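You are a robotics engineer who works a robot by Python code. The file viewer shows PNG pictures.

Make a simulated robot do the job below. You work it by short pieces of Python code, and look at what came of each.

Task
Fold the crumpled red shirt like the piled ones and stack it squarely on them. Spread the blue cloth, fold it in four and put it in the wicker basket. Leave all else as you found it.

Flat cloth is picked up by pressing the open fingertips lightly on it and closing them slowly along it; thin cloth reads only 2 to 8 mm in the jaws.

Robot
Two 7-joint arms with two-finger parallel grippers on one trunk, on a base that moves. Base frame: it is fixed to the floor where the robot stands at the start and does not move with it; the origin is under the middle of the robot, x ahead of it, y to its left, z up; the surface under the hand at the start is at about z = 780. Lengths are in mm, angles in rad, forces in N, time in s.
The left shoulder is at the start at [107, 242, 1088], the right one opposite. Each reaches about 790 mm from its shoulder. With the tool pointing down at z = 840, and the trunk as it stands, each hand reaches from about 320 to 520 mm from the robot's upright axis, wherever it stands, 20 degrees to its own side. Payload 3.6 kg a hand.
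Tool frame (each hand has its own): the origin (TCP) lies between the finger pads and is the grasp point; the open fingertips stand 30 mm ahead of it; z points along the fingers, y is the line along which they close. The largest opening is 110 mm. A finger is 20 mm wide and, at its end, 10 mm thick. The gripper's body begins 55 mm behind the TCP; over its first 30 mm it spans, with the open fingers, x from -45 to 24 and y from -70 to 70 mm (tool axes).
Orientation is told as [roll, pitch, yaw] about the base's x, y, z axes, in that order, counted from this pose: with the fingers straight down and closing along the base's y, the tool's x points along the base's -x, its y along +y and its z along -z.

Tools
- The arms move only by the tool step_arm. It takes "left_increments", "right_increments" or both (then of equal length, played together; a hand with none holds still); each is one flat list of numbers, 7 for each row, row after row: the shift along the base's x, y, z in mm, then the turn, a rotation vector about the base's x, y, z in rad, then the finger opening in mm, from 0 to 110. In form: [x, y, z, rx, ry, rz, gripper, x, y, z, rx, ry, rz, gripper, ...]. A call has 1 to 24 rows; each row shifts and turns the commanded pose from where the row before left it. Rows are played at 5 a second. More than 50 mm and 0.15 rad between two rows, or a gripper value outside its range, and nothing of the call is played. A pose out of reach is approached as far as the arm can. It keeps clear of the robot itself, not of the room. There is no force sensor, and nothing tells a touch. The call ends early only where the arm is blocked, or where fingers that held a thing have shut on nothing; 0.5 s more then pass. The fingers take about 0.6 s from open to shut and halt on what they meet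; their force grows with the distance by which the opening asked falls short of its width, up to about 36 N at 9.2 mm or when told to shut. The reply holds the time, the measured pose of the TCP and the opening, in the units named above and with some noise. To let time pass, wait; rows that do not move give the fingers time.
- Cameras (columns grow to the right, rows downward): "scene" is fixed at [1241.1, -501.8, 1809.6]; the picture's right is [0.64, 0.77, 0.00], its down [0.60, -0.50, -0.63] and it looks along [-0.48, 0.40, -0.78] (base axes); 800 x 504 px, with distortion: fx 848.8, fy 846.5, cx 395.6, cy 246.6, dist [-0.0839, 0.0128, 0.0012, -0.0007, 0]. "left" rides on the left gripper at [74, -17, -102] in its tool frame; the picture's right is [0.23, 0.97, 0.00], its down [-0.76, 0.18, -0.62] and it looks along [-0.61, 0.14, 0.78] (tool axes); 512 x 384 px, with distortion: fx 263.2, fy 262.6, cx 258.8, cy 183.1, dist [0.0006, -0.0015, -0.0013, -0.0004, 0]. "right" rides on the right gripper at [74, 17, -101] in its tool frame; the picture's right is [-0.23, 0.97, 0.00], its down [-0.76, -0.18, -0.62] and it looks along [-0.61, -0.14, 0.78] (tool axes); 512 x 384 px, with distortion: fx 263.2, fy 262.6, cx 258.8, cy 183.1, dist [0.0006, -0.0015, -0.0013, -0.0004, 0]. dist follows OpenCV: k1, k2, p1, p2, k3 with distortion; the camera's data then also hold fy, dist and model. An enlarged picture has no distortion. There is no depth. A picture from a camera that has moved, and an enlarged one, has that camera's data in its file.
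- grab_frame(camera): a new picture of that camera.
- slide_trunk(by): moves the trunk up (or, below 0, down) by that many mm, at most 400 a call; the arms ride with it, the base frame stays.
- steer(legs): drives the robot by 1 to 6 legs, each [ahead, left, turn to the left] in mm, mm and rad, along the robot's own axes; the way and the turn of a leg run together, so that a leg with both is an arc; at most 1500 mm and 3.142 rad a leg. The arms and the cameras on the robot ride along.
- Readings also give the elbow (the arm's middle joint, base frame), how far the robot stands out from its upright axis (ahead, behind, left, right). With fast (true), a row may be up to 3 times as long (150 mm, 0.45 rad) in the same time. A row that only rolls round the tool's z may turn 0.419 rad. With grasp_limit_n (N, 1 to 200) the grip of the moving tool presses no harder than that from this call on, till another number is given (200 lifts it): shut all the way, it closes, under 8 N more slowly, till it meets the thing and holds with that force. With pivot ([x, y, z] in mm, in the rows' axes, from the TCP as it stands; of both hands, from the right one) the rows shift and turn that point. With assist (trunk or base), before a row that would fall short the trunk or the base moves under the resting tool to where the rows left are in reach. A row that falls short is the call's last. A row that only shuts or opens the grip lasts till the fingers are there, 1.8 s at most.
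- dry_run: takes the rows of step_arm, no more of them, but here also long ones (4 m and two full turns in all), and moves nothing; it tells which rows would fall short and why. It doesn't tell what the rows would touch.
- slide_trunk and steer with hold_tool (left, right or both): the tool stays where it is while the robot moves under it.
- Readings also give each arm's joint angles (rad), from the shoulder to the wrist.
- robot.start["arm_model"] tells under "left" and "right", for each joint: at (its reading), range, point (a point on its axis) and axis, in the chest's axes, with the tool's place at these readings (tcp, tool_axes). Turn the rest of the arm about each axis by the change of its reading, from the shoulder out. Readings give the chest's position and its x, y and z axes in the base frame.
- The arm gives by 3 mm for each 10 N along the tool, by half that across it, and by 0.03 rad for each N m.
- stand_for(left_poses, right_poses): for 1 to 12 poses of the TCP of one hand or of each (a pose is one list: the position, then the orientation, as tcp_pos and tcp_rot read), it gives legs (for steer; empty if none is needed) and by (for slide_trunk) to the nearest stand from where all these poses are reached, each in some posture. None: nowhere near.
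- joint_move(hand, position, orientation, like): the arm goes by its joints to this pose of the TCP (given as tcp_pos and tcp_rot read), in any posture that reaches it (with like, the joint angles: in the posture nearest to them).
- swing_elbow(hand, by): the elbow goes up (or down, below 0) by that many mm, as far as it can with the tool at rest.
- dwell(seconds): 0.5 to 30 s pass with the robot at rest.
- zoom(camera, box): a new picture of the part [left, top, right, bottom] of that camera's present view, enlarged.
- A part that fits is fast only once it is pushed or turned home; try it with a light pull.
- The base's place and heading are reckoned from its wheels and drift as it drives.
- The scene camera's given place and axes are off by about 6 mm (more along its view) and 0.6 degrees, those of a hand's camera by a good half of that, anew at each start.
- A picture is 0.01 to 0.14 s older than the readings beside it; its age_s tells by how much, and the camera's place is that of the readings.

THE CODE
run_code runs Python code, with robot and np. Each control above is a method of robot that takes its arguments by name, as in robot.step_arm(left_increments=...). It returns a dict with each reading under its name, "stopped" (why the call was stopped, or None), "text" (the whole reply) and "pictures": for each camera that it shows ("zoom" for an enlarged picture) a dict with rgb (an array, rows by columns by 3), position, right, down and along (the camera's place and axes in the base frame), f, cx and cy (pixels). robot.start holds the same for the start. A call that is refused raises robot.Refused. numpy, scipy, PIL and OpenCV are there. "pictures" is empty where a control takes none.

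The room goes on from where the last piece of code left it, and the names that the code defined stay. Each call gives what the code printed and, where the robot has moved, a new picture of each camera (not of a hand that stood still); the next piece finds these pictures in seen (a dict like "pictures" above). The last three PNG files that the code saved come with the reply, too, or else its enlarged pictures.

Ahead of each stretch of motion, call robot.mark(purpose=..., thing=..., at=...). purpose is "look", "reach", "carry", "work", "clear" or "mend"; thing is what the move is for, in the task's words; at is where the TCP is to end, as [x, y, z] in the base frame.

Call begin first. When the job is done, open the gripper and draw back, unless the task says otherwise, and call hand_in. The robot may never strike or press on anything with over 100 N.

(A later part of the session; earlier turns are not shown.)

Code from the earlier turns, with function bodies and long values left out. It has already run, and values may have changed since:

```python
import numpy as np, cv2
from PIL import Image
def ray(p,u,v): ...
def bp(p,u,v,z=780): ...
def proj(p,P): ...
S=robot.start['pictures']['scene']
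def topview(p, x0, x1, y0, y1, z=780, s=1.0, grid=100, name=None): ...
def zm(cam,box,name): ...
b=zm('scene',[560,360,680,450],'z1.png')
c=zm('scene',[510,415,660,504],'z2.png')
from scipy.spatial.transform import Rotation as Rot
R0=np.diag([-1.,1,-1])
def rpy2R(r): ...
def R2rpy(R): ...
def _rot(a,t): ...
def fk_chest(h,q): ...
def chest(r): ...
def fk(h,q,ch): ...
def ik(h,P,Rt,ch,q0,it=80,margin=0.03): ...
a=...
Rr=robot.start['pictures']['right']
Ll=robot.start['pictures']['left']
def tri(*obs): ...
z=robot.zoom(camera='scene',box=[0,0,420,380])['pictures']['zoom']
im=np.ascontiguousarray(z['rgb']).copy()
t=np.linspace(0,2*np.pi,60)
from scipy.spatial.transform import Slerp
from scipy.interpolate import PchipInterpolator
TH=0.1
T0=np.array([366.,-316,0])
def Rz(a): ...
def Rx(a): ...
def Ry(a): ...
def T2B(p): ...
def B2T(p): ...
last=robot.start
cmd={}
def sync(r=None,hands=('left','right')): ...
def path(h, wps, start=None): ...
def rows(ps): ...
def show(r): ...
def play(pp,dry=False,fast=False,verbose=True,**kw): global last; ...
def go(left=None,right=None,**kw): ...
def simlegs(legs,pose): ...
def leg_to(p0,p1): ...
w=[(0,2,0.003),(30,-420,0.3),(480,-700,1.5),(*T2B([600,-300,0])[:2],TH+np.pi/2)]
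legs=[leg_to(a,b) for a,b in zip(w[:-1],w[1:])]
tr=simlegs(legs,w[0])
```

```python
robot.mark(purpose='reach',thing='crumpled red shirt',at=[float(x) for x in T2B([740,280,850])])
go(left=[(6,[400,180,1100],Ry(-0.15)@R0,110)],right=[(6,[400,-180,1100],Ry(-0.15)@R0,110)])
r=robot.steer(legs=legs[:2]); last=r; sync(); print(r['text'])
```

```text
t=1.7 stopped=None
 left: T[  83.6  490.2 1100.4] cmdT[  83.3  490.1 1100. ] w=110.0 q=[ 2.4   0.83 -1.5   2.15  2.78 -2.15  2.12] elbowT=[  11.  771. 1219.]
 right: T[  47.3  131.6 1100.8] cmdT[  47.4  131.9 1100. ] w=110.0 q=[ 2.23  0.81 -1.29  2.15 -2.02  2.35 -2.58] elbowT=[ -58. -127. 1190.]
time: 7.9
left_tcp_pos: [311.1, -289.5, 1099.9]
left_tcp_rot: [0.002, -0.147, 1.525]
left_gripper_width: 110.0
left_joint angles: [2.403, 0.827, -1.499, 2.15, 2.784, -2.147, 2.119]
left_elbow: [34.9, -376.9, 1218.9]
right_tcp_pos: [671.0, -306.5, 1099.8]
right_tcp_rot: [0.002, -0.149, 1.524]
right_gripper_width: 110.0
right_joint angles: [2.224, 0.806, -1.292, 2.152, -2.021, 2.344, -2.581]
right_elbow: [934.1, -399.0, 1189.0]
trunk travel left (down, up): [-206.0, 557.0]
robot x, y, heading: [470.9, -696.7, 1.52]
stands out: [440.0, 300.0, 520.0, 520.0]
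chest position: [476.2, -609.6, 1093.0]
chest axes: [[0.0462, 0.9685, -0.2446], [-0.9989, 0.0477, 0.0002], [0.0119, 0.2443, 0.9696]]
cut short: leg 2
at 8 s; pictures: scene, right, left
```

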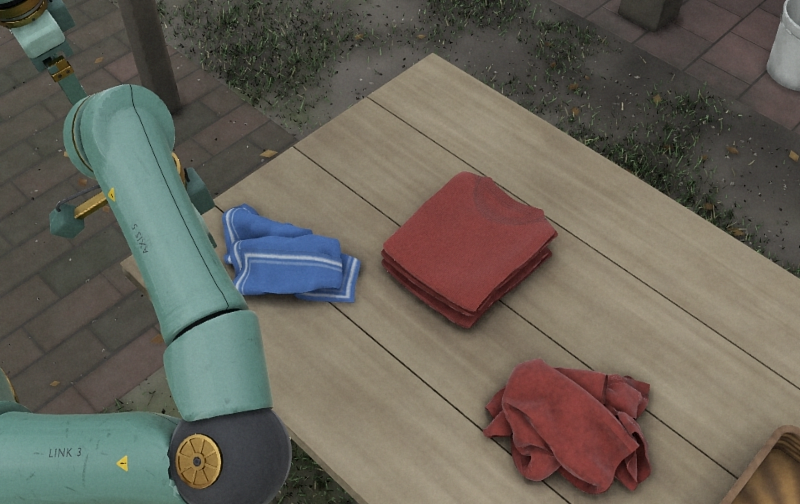

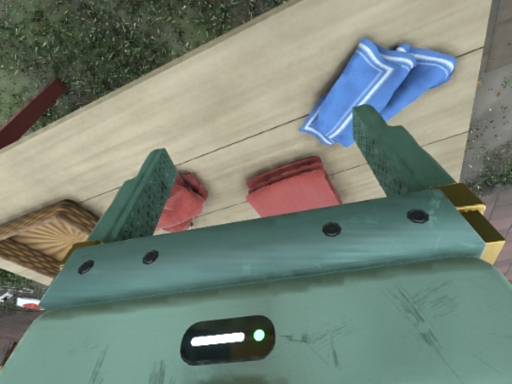

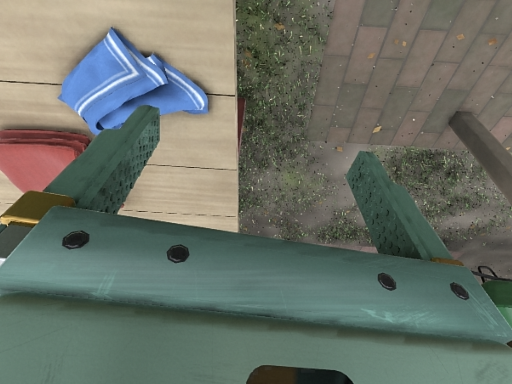

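```python
print(r['stopped'])
def toT(p):
    q=dict(p); q['position']=B2T(p['position'])
    for k in ('right','down','along'): q[k]=Rz(-TH)@np.array(p[k])
    return q
def cam(c): return toT(robot.grab_frame(camera=c)['pictures'][c])
def zt(c,box,name=None):
    z=toT(robot.zoom(camera=c,box=[int(b) for b in box])['pictures']['zoom'])
    if name: Image.fromarray(z['rgb']).save(name)
    return z
pr=toT(seen['right']); pl=toT(seen['left']); ps=toT(seen['scene']); ST=toT(S)
topview(pr,-100,1700,-200,800,s=0.7,name='t0.png')
topview(ST,-100,1700,-200,800,s=0.7,name='t1.png')
zt('right',[0,60,200,300],'z0.png')
print(bp(pr,58,82,0),bp(pr,0,140,300))
```

```text
None
[1292.68950408   97.87837453    0.        ] [1457.72250911  136.17006083  300.        ]
at 8 s; pictures: t0.png, t1.png, z0.png
```

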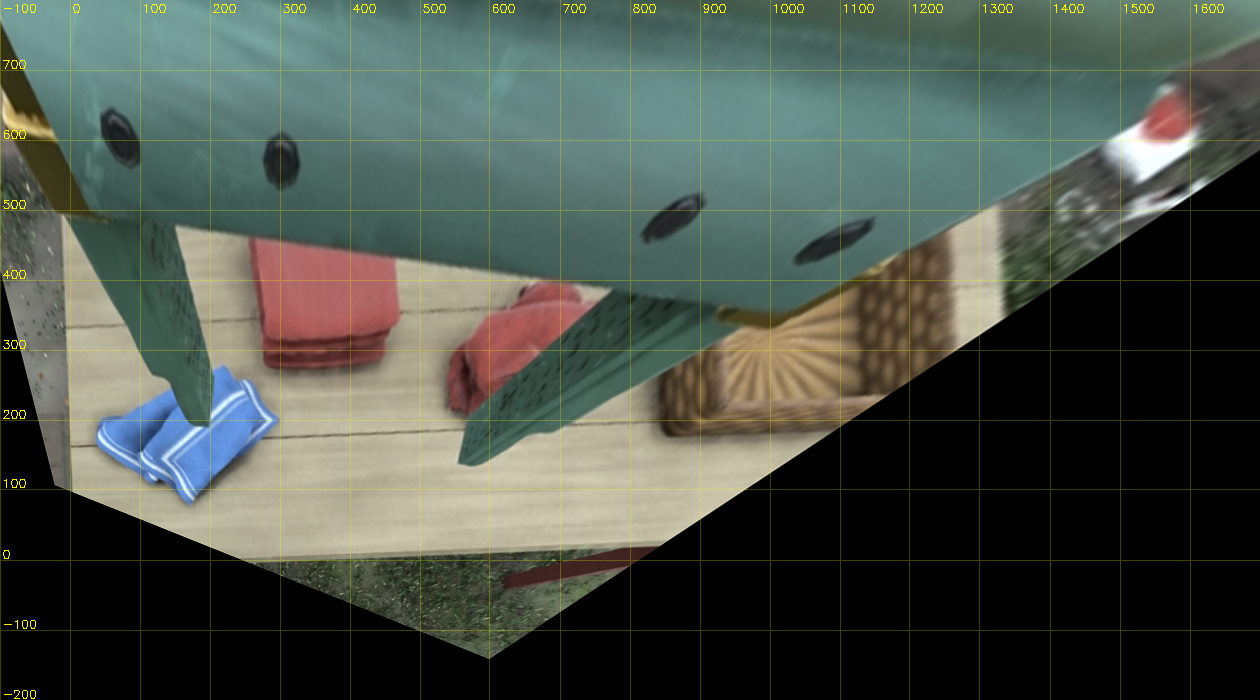

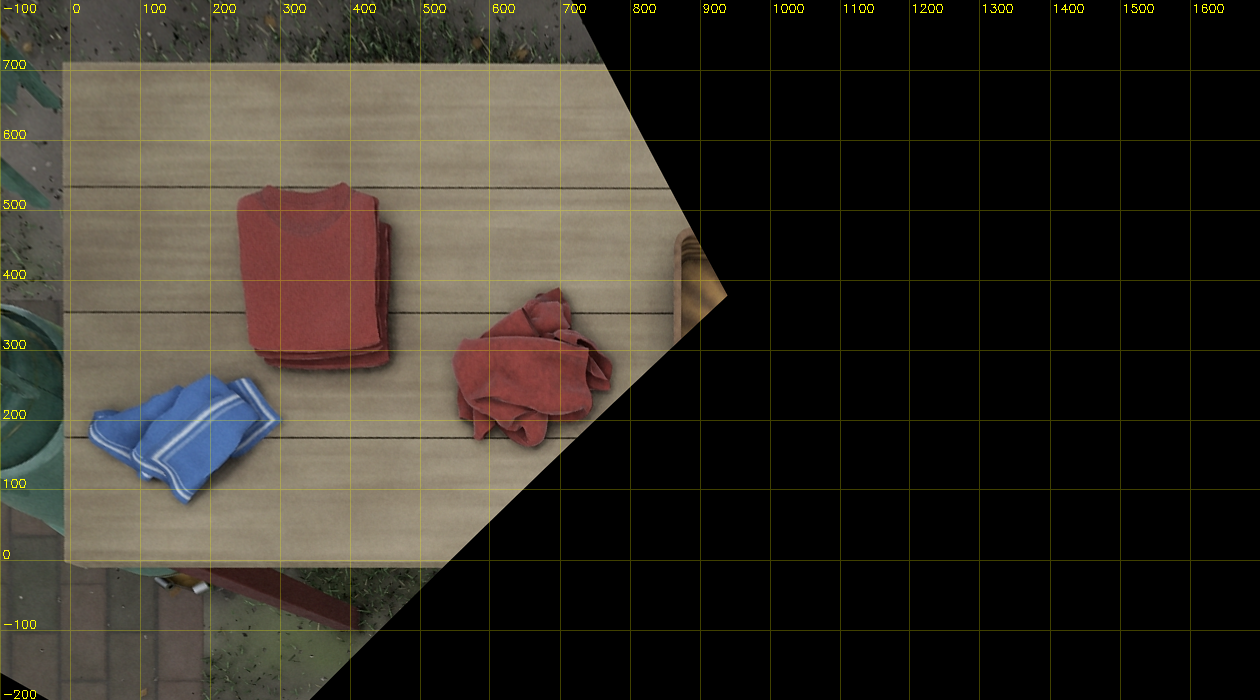

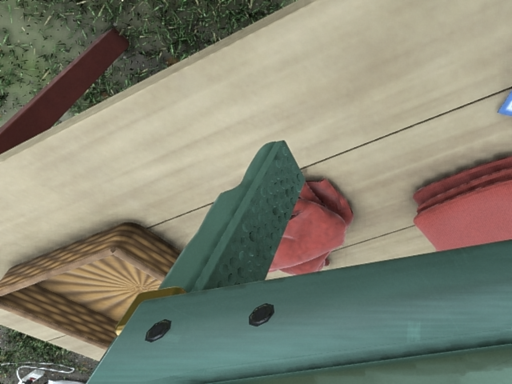

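```python
from scipy import ndimage as ndi
TH_S=0.1; T0_S=np.array([366.,-316,0])
def toT(p,scene=None):
    if scene is None: scene=abs(p['position'][2]-1809.6)<0.2
    th,t0=(TH_S,T0_S) if scene else (TH,T0)
    q=dict(p); q['position']=Rz(-th)@(np.array(p['position'])-t0)
    for k in ('right','down','along'): q[k]=Rz(-th)@np.array(p[k])
    return q
def planks(p,u0,u1,vs=(176,354,532),win=35,z=780):
    out={}
    for v0 in vs:
        im=topview(p,u0,u1,v0-win,v0+win,z=z,s=1,grid=0).astype(float)
        g=im.mean(2); wood=(im[...,0]>im[...,1])&(im[...,0]<im[...,1]*1.28)&(im[...,1]>im[...,2])&(g>30)
        d=ndi.gaussian_filter(g,(6,3))-ndi.gaussian_filter(g,(0.8,3))
        pts=[]
        for c in range(5,im.shape[1]-5,6):
            i=int(np.argmax(d[8:-8,c]))+8
            if d[i,c]>6 and wood[i-8:i-4,c].all() and wood[i+5:i+9,c].all() and min(g[i-7,c],g[i+7,c])>g[i,c]+12:
                w_=np.clip(d[i-3:i+4,c],0,None); pts.append((u0+c,v0+win-(w_@np.arange(i-3,i+4))/w_.sum()))
        pts=np.array(pts)
        if len(pts)>8:
            best=None
            for _ in range(200):
                a,b=pts[np.random.choice(len(pts),2,replace=False)]; k=(b[1]-a[1])/(b[0]-a[0])
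                m=abs(pts[:,1]-a[1]-k*(pts[:,0]-a[0]))<1.5
                if abs(k)<0.1 and (best is None or m.sum()>best.sum()): best=m
            if best is not None and best.sum()>8:
                q=pts[best]; k,c=np.polyfit(q[:,0]-q[:,0].mean(),q[:,1],1)
                out[v0]=(round(q[:,0].mean()),round(c,1),round(k,4),int(best.sum()),q[:,0].min(),q[:,0].max())
    return out
print('scene',planks(ST,0,850)); print('right',planks(pr,0,850)); print('left',planks(pl,0,600))
def correct(dth,about,duv):
    # new table coords = Rz(dth)(old-about)+about+duv
    global TH,T0
    a=np.r_[about,0.]; d=np.r_[duv,0.]; Pb=T2B(a); TH=TH-dth; T0=Pb-Rz(TH)@(a+d)
def poseT(r=None):
    x,y,th=(r or last)['robot x, y, heading']; return np.r_[B2T([x,y,0])[:2],th-TH]
print(bp(pl,237,50),bp(pl,237,200),bp(pr,490,10),bp(pr,465,170))
```

```text
scene {176: (439, np.float64(175.2), np.float64(-0.0013), 62, np.float64(5.0), np.float64(713.0)), 354: (402, np.float64(353.9), np.float64(-0.0022), 88, np.float64(5.0), np.float64(839.0)), 532: (441, np.float64(532.6), np.float64(-0.0029), 113, np.float64(5.0), np.float64(839.0))}
right {176: (487, np.float64(183.6), np.float64(0.0433), 69, np.float64(5.0), np.float64(833.0)), 354: (324, np.float64(347.4), np.float64(0.0454), 47, np.float64(5.0), np.float64(599.0))}
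left {176: (251, np.float64(177.1), np.float64(0.0322), 20, np.float64(5.0), np.float64(371.0)), 354: (86, np.float64(345.1), np.float64(0.0223), 28, np.float64(5.0), np.float64(167.0)), 532: (171, np.float64(520.4), np.float64(0.028), 31, np.float64(5.0), np.float64(575.0))}
[-14.13776287  95.48610705 780.        ] [-21.59634242 445.73076047 780.        ] [  2.14603499 110.98081143 780.        ] [-20.28225698 453.30125479 780.        ]
at 8 s; pictures: none, as the robot has not moved
```

```python
correct(-0.037,(250,176),(0,1))
print(poseT())
tgt=(*T2B([650,-255,0])[:2],TH+np.pi/2)
lg=leg_to(last['robot x, y, heading'],tgt); print(lg)
r=robot.steer(legs=[lg]); last=r; sync(); print(r['text']); print(poseT())
pr=toT(seen['right']); pl=toT(seen['left']); ps=toT(seen['scene'])
print('right',planks(pr,400,1200)); print('left',planks(pl,0,900))
topview(pr,200,1200,0,700,s=1,name='t0.png');topview(pl,0,1000,0,700,s=1,name='t1.png')
```

```text
[  45.58479523 -381.09094381    1.383     ]
[182.47362785180775, -590.798102621463, 0.18779632679489655]
time: 11.6
left_tcp_pos: [822.6, -118.5, 1100.0]
left_tcp_rot: [0.0, -0.147, 1.719]
left_gripper_width: 110.0
left_joint angles: [2.403, 0.827, -1.499, 2.15, 2.784, -2.147, 2.119]
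left_elbow: [569.0, -257.0, 1219.0]
right_tcp_pos: [1179.1, -66.2, 1100.1]
right_tcp_rot: [0.0, -0.148, 1.717]
right_gripper_width: 110.0
right_joint angles: [2.224, 0.806, -1.292, 2.152, -2.021, 2.344, -2.581]
right_elbow: [1456.1, -104.9, 1189.0]
trunk travel left (down, up): [-206.0, 557.0]
robot x, y, heading: [1059.5, -485.6, 1.718]
stands out: [440.0, 310.0, 520.0, 520.0]
chest position: [1046.6, -400.8, 1093.2]
chest axes: [[-0.1416, 0.9593, -0.2442], [-0.9893, -0.1462, -0.0007], [-0.0363, 0.2415, 0.9697]]
[ 657.50002877 -252.35510203    1.581     ]
right {176: (613, np.float64(176.7), np.float64(0.0072), 45, np.float64(405.0), np.float64(975.0)), 354: (545, np.float64(347.4), np.float64(0.0095), 20, np.float64(483.0), np.float64(603.0))}
left {176: (251, np.float64(178.0), np.float64(-0.0049), 20, np.float64(5.0), np.float64(371.0)), 354: (89, np.float64(352.1), np.float64(-0.0143), 29, np.float64(5.0), np.float64(173.0)), 532: (154, np.float64(524.5), np.float64(-0.008), 33, np.float64(5.0), np.float64(587.0))}
at 12 s; pictures: scene, right, left, t0.png, t1.png
```

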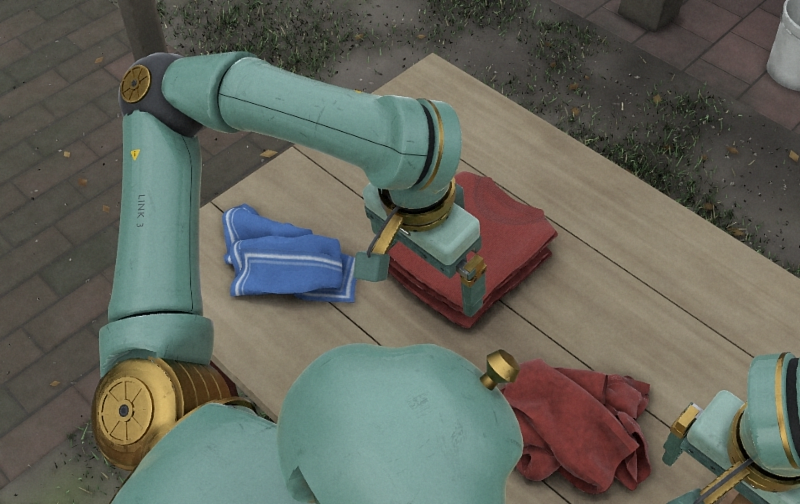

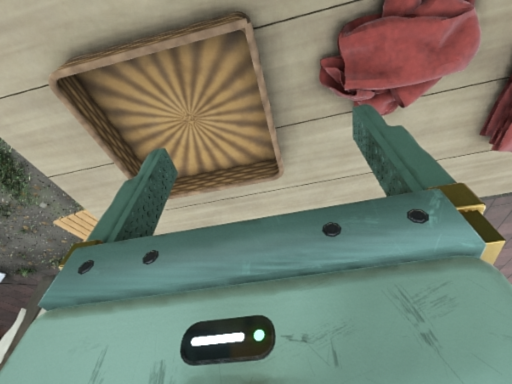

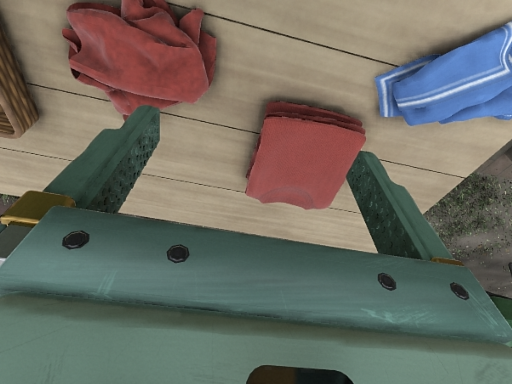

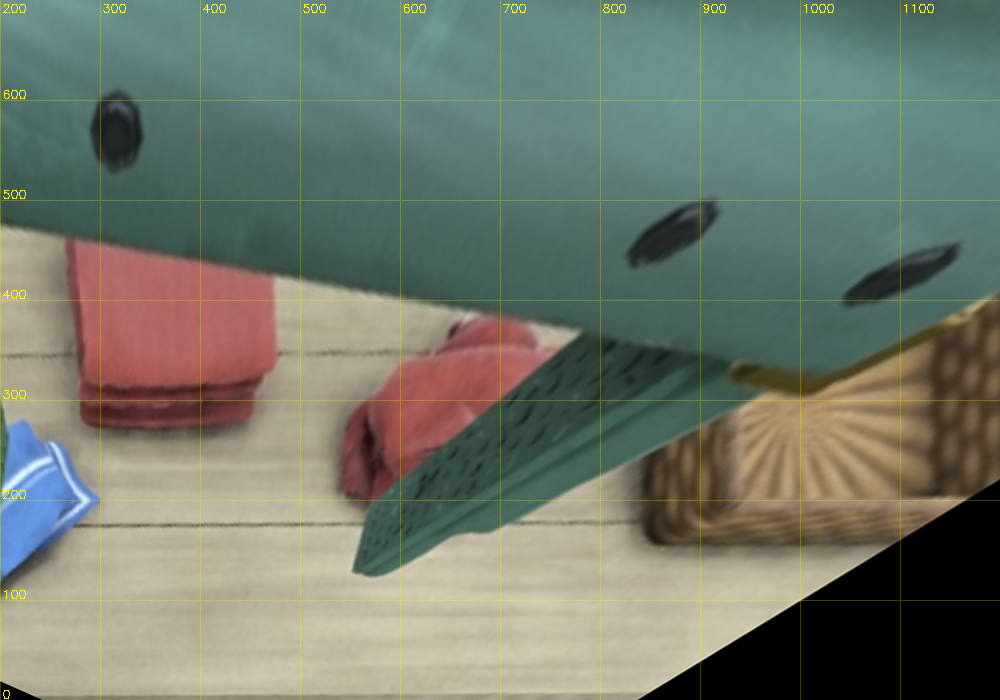

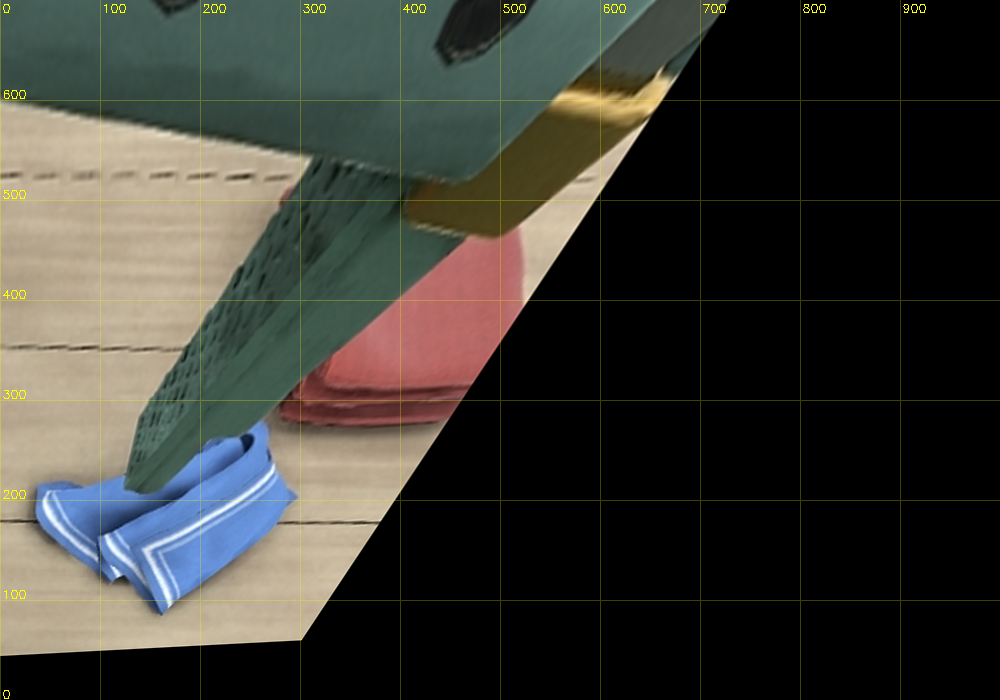

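```python
pr=cam('right'); pl=cam('left'); ps=cam('scene')
print('right',planks(pr,400,1300)); print('left',planks(pl,0,900))
tr_=topview(pr,300,1200,100,650,s=1.2); tl_=topview(pl,0,900,100,650,s=1.2)
Image.fromarray(np.vstack([tr_,tl_])).save('t0.png')
def zu(c,box,name,scale=2):
    z=zt(c,box); im=z['rgb'][::-1,::-1] if c!='scene' else z['rgb']
    Image.fromarray(cv2.resize(np.ascontiguousarray(im),None,fx=scale,fy=scale,interpolation=cv2.INTER_CUBIC)).save(name); z['flip']=(c!='scene'); z['scale']=scale; return z
def px(z,u,v):
    s=z.get('scale',1); u=(u+0.5)/s-0.5; v=(v+0.5)/s-0.5
    if z.get('flip'): h,w=z['rgb'].shape[:2]; u=w-1-u; v=h-1-v
    return z,u,v
zr=zu('right',[315,0,485,125],'z0.png'); zl=zu('left',[55,0,225,125],'z1.png')
```

```text
right {176: (1006, np.float64(181.4), np.float64(0.0155), 35, np.float64(747.0), np.float64(1251.0)), 354: (834, np.float64(349.9), np.float64(0.0169), 66, np.float64(447.0), np.float64(1293.0)), 532: (822, np.float64(520.4), np.float64(0.0194), 98, np.float64(411.0), np.float64(1137.0))}
left {176: (410, np.float64(175.1), np.float64(0.0068), 48, np.float64(269.0), np.float64(551.0)), 354: (431, np.float64(349.2), np.float64(0.0049), 78, np.float64(5.0), np.float64(827.0)), 532: (527, np.float64(522.6), np.float64(0.0036), 63, np.float64(137.0), np.float64(893.0))}
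at 12 s; pictures: t0.png, z0.png, z1.png
```

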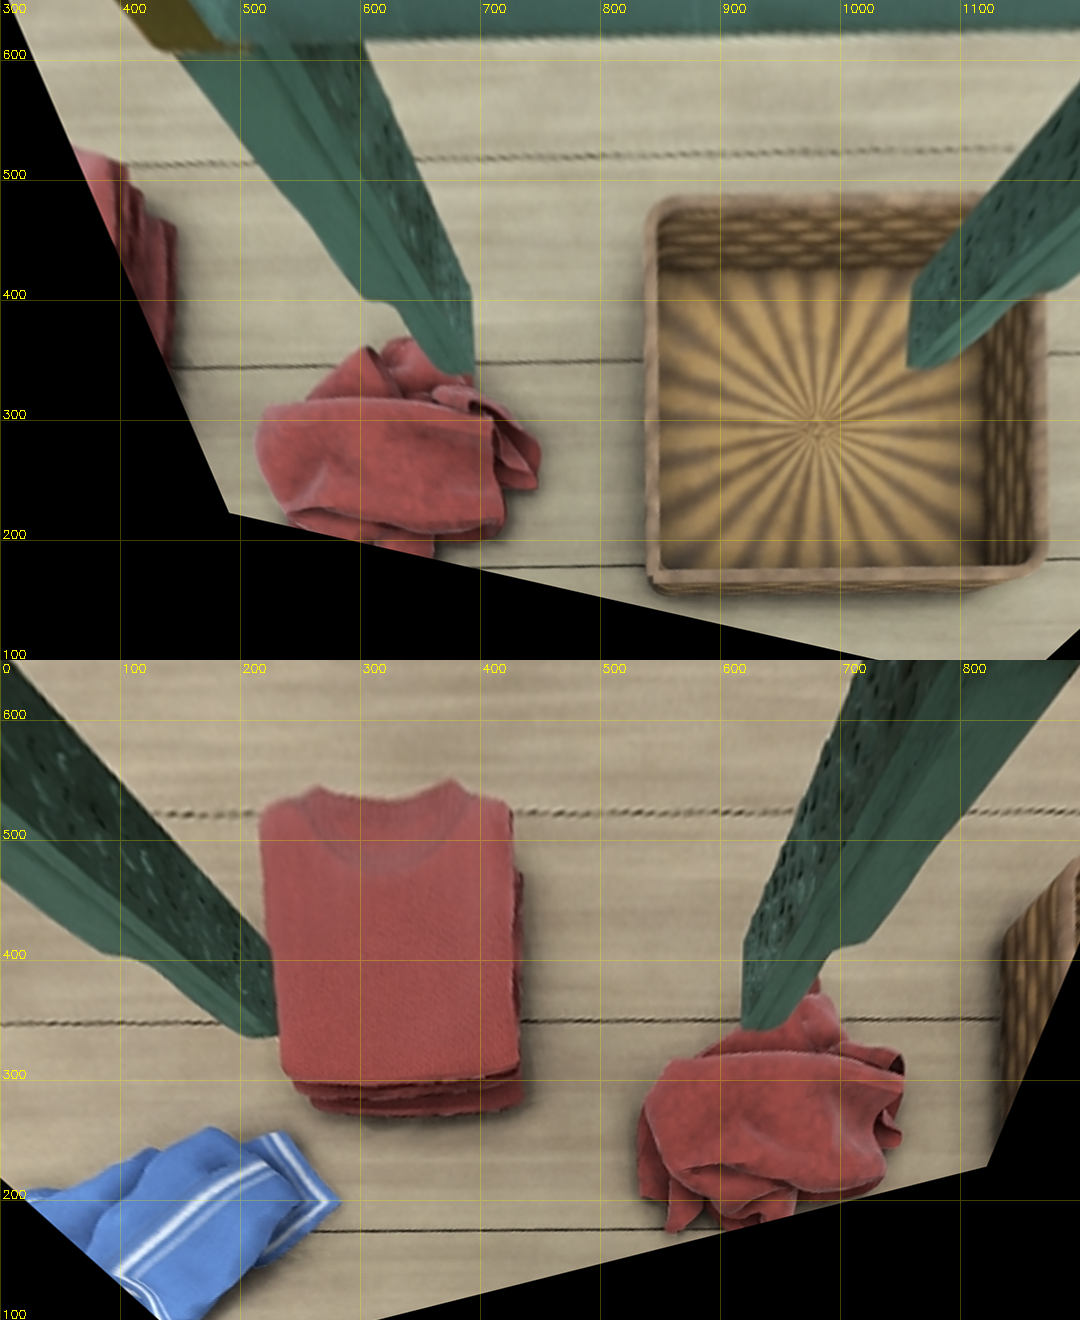

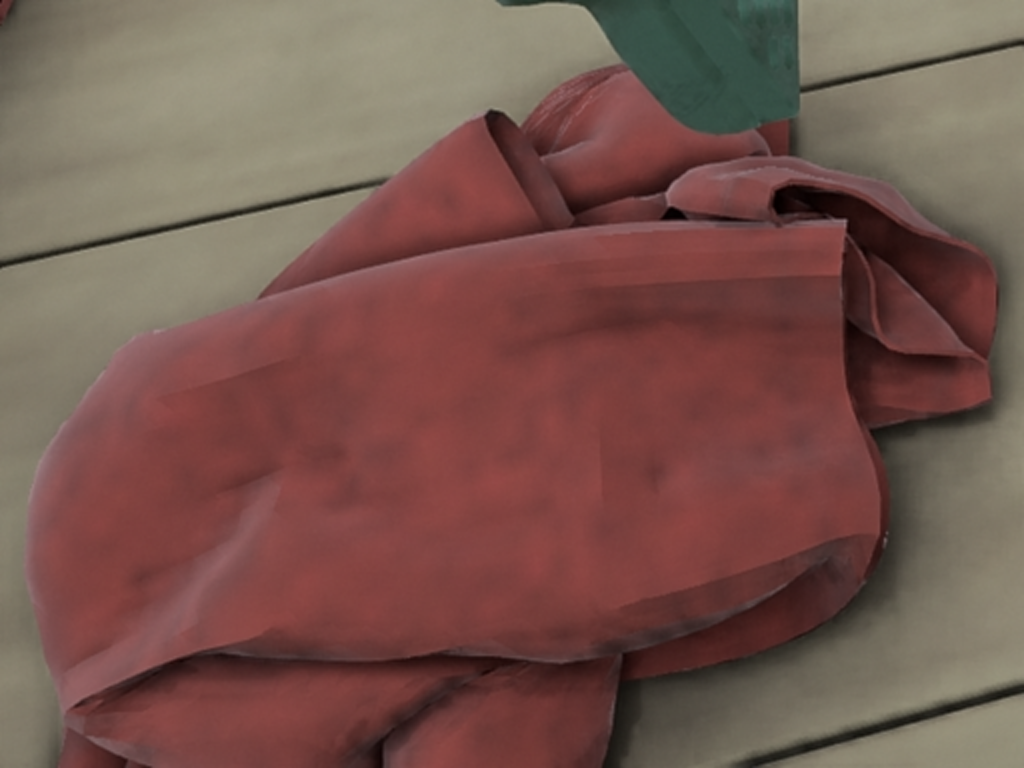

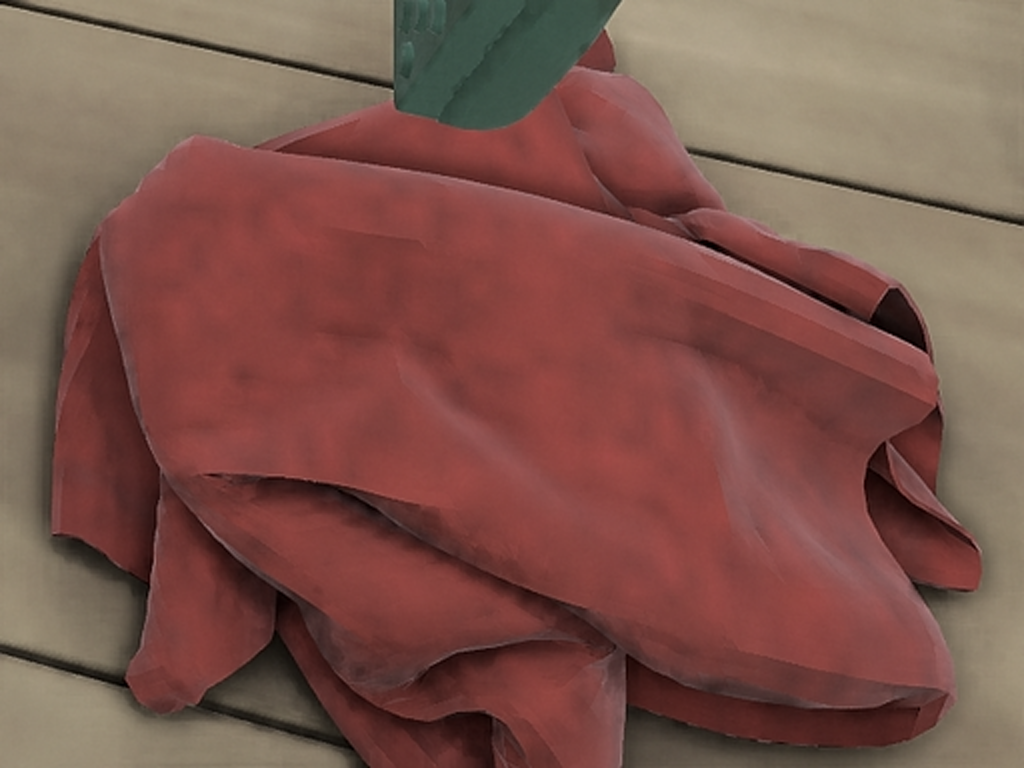

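```python
L0=toT(Ll,True); Rr0=toT(Rr,True)
for z in (770,780,790):
    print(z,'L0',planks(L0,0,300,z=z),'\n  R0',planks(Rr0,0,300,z=z))
print(tri(px(zr,845,222),px(zl,938,375)))
print(tri(px(zr,990,400),px(zl,978,590)))
print(tri(px(zr,65,712),px(zl,165,472)))
# dense agreement of wood grain between two hand views, versus assumed height
Image.fromarray(np.vstack([topview(pr,420,520,300,560,s=3,grid=0).transpose(1,0,2),topview(pl,420,520,300,560,s=3,grid=0).transpose(1,0,2)])).save('t0.png')
z1=zu('right',[200,90,320,200],'z0.png'); z2=zu('left',[0,60,100,150],'z1.png')
```

```text
770 L0 {354: (178, np.float64(342.7), np.float64(0.0096), 31, np.float64(65.0), np.float64(293.0)), 532: (167, np.float64(523.4), np.float64(0.0062), 43, np.float64(41.0), np.float64(293.0))} 
  R0 {}
780 L0 {354: (175, np.float64(345.9), np.float64(0.0093), 29, np.float64(65.0), np.float64(287.0)), 532: (167, np.float64(520.3), np.float64(0.0061), 43, np.float64(41.0), np.float64(293.0))} 
  R0 {}
790 L0 {354: (170, np.float64(349.2), np.float64(0.0091), 30, np.float64(59.0), np.float64(281.0)), 532: (167, np.float64(517.2), np.float64(0.0059), 43, np.float64(41.0), np.float64(293.0))} 
  R0 {}
(array([722.58516103, 271.34149529, 828.95776272]), [np.float64(1.6), np.float64(1.6)])
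(array([747.06237361, 243.6425345 , 782.03931311]), [np.float64(0.6), np.float64(0.6)])
(array([554.14634772, 212.9408121 , 804.75782248]), [np.float64(0.6), np.float64(0.6)])
at 12 s; pictures: t0.png, z0.png, z1.png
```

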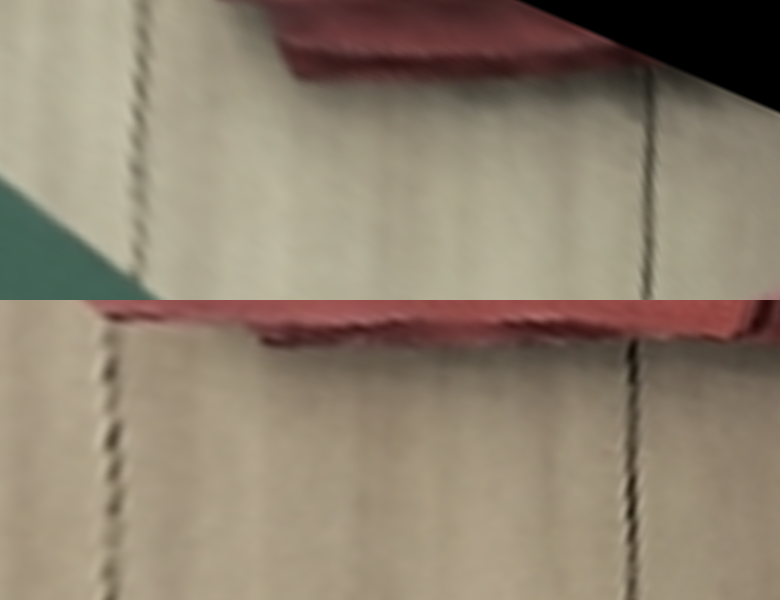

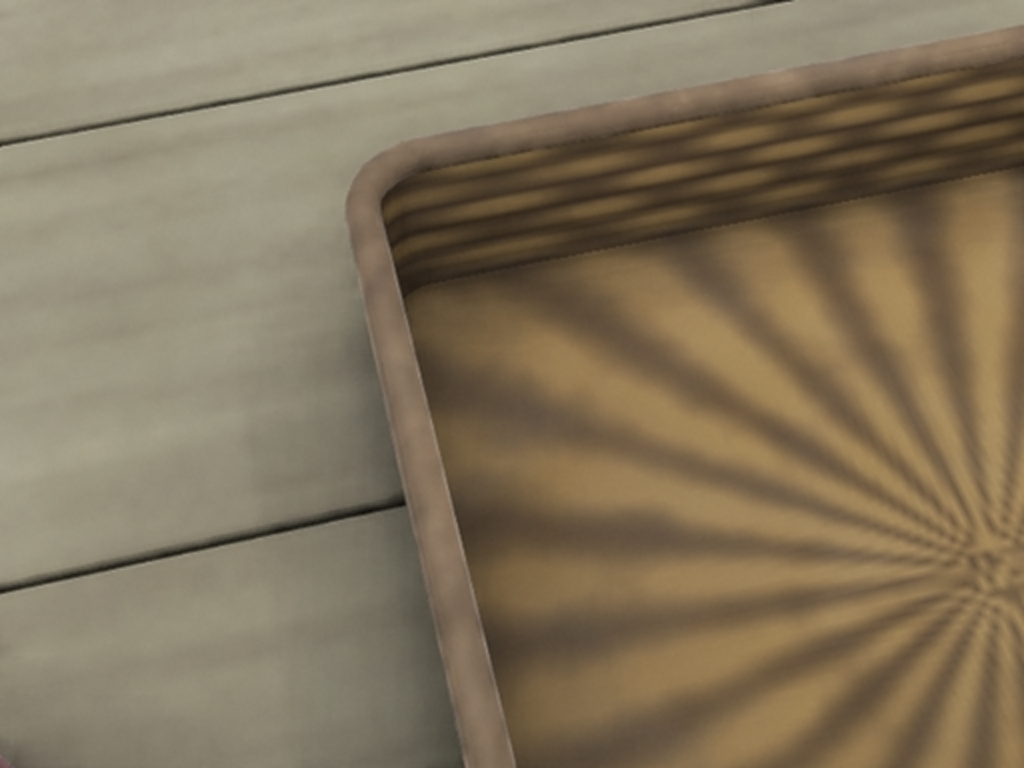

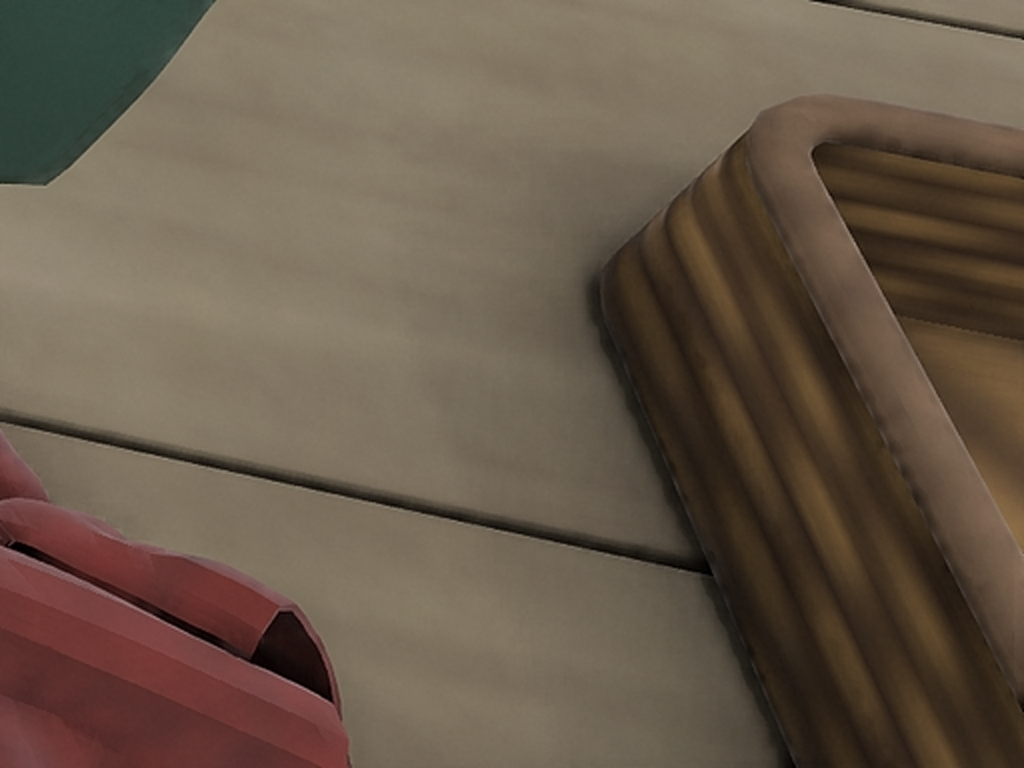

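```python
correct(-0.010,(650,350),(0,0))
def sweep(p1,p2,u0,u1,v0,v1,zs,s=1.0,win=7,hp=4):
    sc=[]
    for z in zs:
        ims=[]
        for p in (p1,p2):
            g=topview(p,u0,u1,v0,v1,z=z,s=s,grid=0).astype('f4'); g=np.log(g[...,0]+g[...,1]+g[...,2]+10)
            ims.append(cv2.GaussianBlur(g,(0,0),0.8*s)-cv2.GaussianBlur(g,(0,0),hp*s))
        a,b=[np.tanh(i/0.03) for i in ims]; G=lambda x:cv2.GaussianBlur(x,(0,0),win*s)
        sc.append(G(a*b)/np.sqrt(G(a*a)*G(b*b)+1e-6))
    sc=np.array(sc); return np.array(zs)[sc.argmax(0)],sc.max(0)
def hprint(H,C,u0,v1,step=20,s=1.0,thr=0.35):
    us=range(0,H.shape[1],int(step*s)); print('     '+' '.join(f'{u0+c/s:4.0f}' for c in us))
    for r_ in range(0,H.shape[0],int(step*s)):
        print(f'{v1-r_/s:4.0f} '+' '.join(f'{H[r_,c]-780:4.0f}' if C[r_,c]>thr else '   .' for c in us))
zr=zu('right',[315,0,485,125],'z0.png'); zl=zu('left',[55,0,225,125],'z1.png')
H,C=sweep(zr,zl,520,780,170,380,np.arange(774,860,2.))
hprint(H,C,520,380,step=15)
A=tri(px(zr,845,222),px(zl,938,375))[0]; print(A)
Image.fromarray(np.vstack([topview(zr,620,780,200,330,z=828,s=4,grid=20),topview(zl,620,780,200,330,z=828,s=4,grid=20)])).save('t0.png')
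def TR(yaw=0,tilt=0,tdir=np.pi/2):
    # table-frame tool turn: yaw about z, then fingers lean by tilt toward direction tdir; returned in base frame
    ax=np.array([np.sin(tdir),-np.cos(tdir),0])
    return Rz(TH)@Rot.from_rotvec(ax*tilt).as_matrix()@Rz(np.pi/2+yaw)@R0
def tip(p,R): return T2B(p)-30*R[:,2]
print((Rz(-TH)@TR(0,0.5,np.pi)).round(2))
```

```text
520  535  550  565  580  595  610  625  640  655  670  685  700  715  730  745  760  775
 380    .   -4   -6    .    .    0   -2    .   48   40    .    .    .    .    .   -6    .    .
 365    .    .   10    .    .    2    0    .    .   58    .    .    0   -6   -6   -4    .    .
 350    .    .   32    .   44    .    .    .    .   78    .    .    .   12   12   16    .    .
 335   -2   -2   52    0    .    .    .    .   18   66    .    .    .   32   30   30   32   34
 320   18   18   66   24   -4   -6    .    .    .   18   28    .   -6   -2   48   26   28   30
 305   32   36   38   38   34   14    .    .   58    .   60    .    .    .   40   28   24   24
 290    .   56   62   62    .    .   76    .   78    .   74    .    .   56   54   24   20   20
 275   20    .   34    .    .    .    .   10    .    .   68   62   58   50    .    8   14   16
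 260   14   14   34    .   26   28    .   12   78   76   72   66   60   56    .   10   10   10
 245    0   36   34    6   -6   44   48   48   50   50   38    .    .   20   18    0    4    6
 230   -6   36   36   32   40   42   48   48   46    6    .   62   -6   22   10   -2    0    2
 215    .   38   38   28   26   44   46   46   44   44   42   16   20    .   10   -4   -4   -4
 200    .    .    .   36   26   44   46   46   -6   34   42   62   22    .   38    .   -6   -6
 185    .    .    .    .    .    .    .    .   26    4    .    .    .   58    .    .    .    .
[721.79495986 270.61958867 828.95776272]
[[-0.   -0.88 -0.48]
 [-1.    0.    0.  ]
 [ 0.    0.48 -0.88]]
at 12 s; pictures: z0.png, z1.png, t0.png
```

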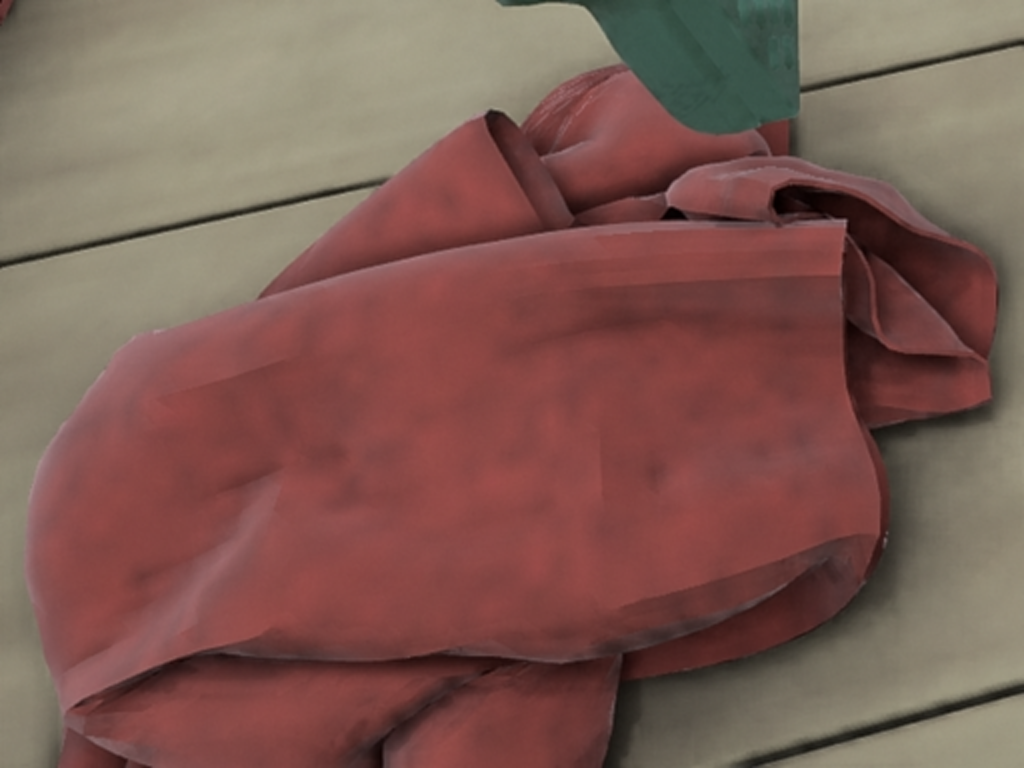

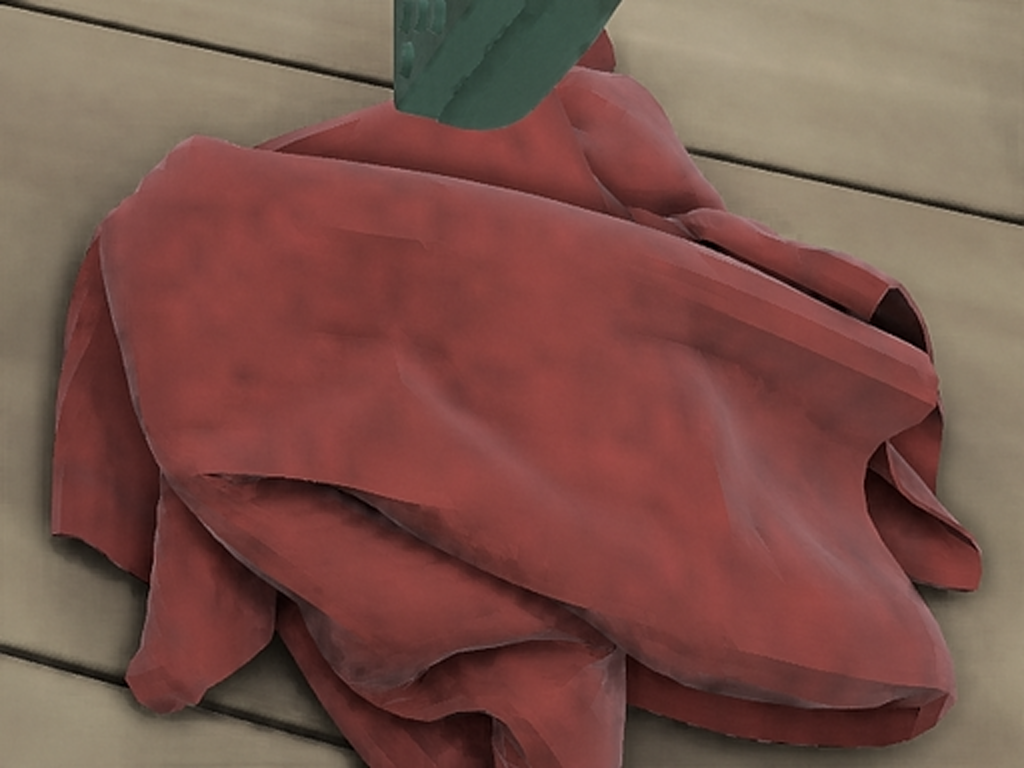

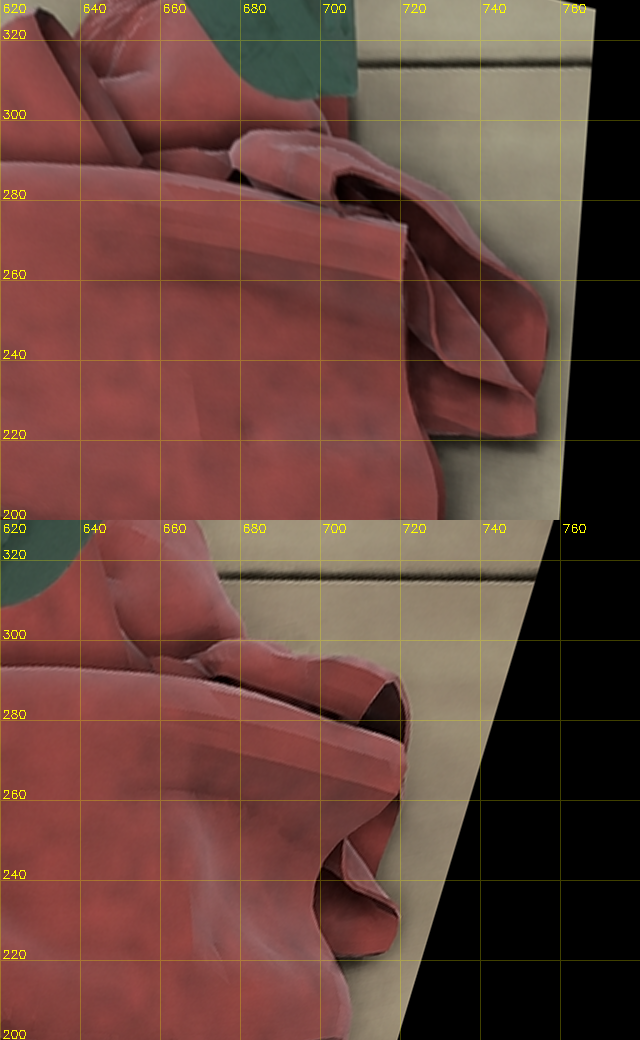

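```python
print('rim',tri(px(z1,385,195),px(z2,815,150)))
def mark(purpose,thing,pT): robot.mark(purpose=purpose,thing=thing,at=[float(x) for x in T2B(pT)])
RA=TR(0,0.65,np.pi)
gA=tip([705,261,820],RA)
pre=gA-55*RA[:,2]
wp=[(9,pre,RA,42)]
go(right=wp+[(4,gA,RA,42)],dry=True)
```

```text
rim (array([844.9949315 , 417.29489392, 831.60839125]), [np.float64(2.0), np.float64(2.0)])
right rows 13 max step 38.8 0.074
DRY: every row is in reach
at 12 s; pictures: scene
```

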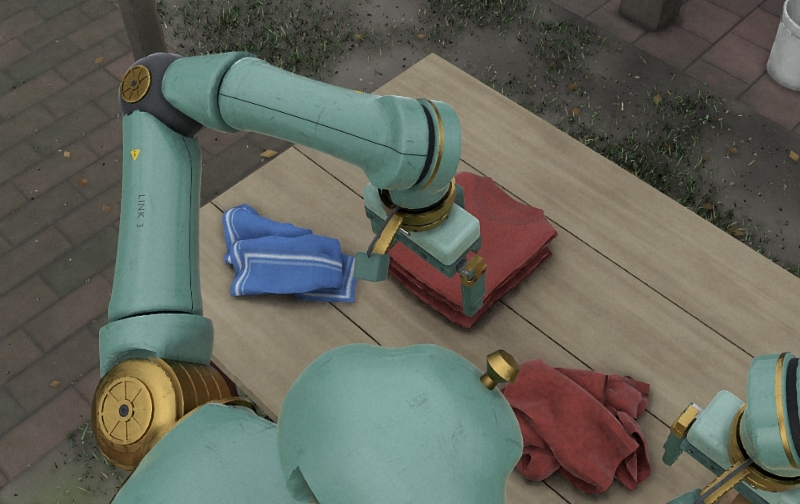

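```python
mark('reach','crumpled red shirt (hem corner)',B2T(gA))
go(right=wp)
zr=zu('right',[150,20,370,185],'z0.png'); zl=zu('left',[35,0,205,125],'z1.png')
def dots(z,pts,name):
    im=np.ascontiguousarray(z['rgb']).copy(); s=z.get('scale',1)
    P=proj(z,pts)
    if z.get('flip'): im=np.ascontiguousarray(im[::-1,::-1]); P=np.array([im.shape[1]-1,im.shape[0]-1])-P
    im=cv2.resize(im,None,fx=s,fy=s,interpolation=cv2.INTER_CUBIC); P=(P+0.5)*s-0.5
    for i,p in enumerate(P):
        cv2.circle(im,tuple(p.astype(int)),4,(0,255,255),1); cv2.putText(im,str(i),tuple(p.astype(int)+5),0,0.5,(0,255,255),1)
    Image.fromarray(im).save(name)
def tips(h,P=None,R=None,w=None):
    P=np.array(last[h+'_tcp_pos']) if P is None else P; R=rpy2R(last[h+'_tcp_rot']) if R is None else R; w=last[h+'_gripper_width'] if w is None else w
    return [B2T(P+R@[0,s*w/2,30]) for s in (-1,1)]
pts=[A]+tips('right')+tips('right',gA,RA,42)
dots(zr,pts,'z0.png'); dots(zl,pts,'z1.png')
```

```text
t=14.5 stopped=None
 left: T[ 471.7  145.5 1099.8] cmdT[ 470.9  145.4 1100. ] w=110.0 q=[ 2.4   0.83 -1.5   2.15  2.78 -2.15  2.12] elbowT=[ 201.   45. 1219.]
 right: T[757.4 260.  888.5] cmdT[756.4 261.  887.7] w=42.0 q=[ 1.36  0.77 -1.12  1.84 -1.9   1.46 -2.62] elbowT=[1092.   75.  992.]
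at 15 s; pictures: scene, right, z0.png, z1.png
```

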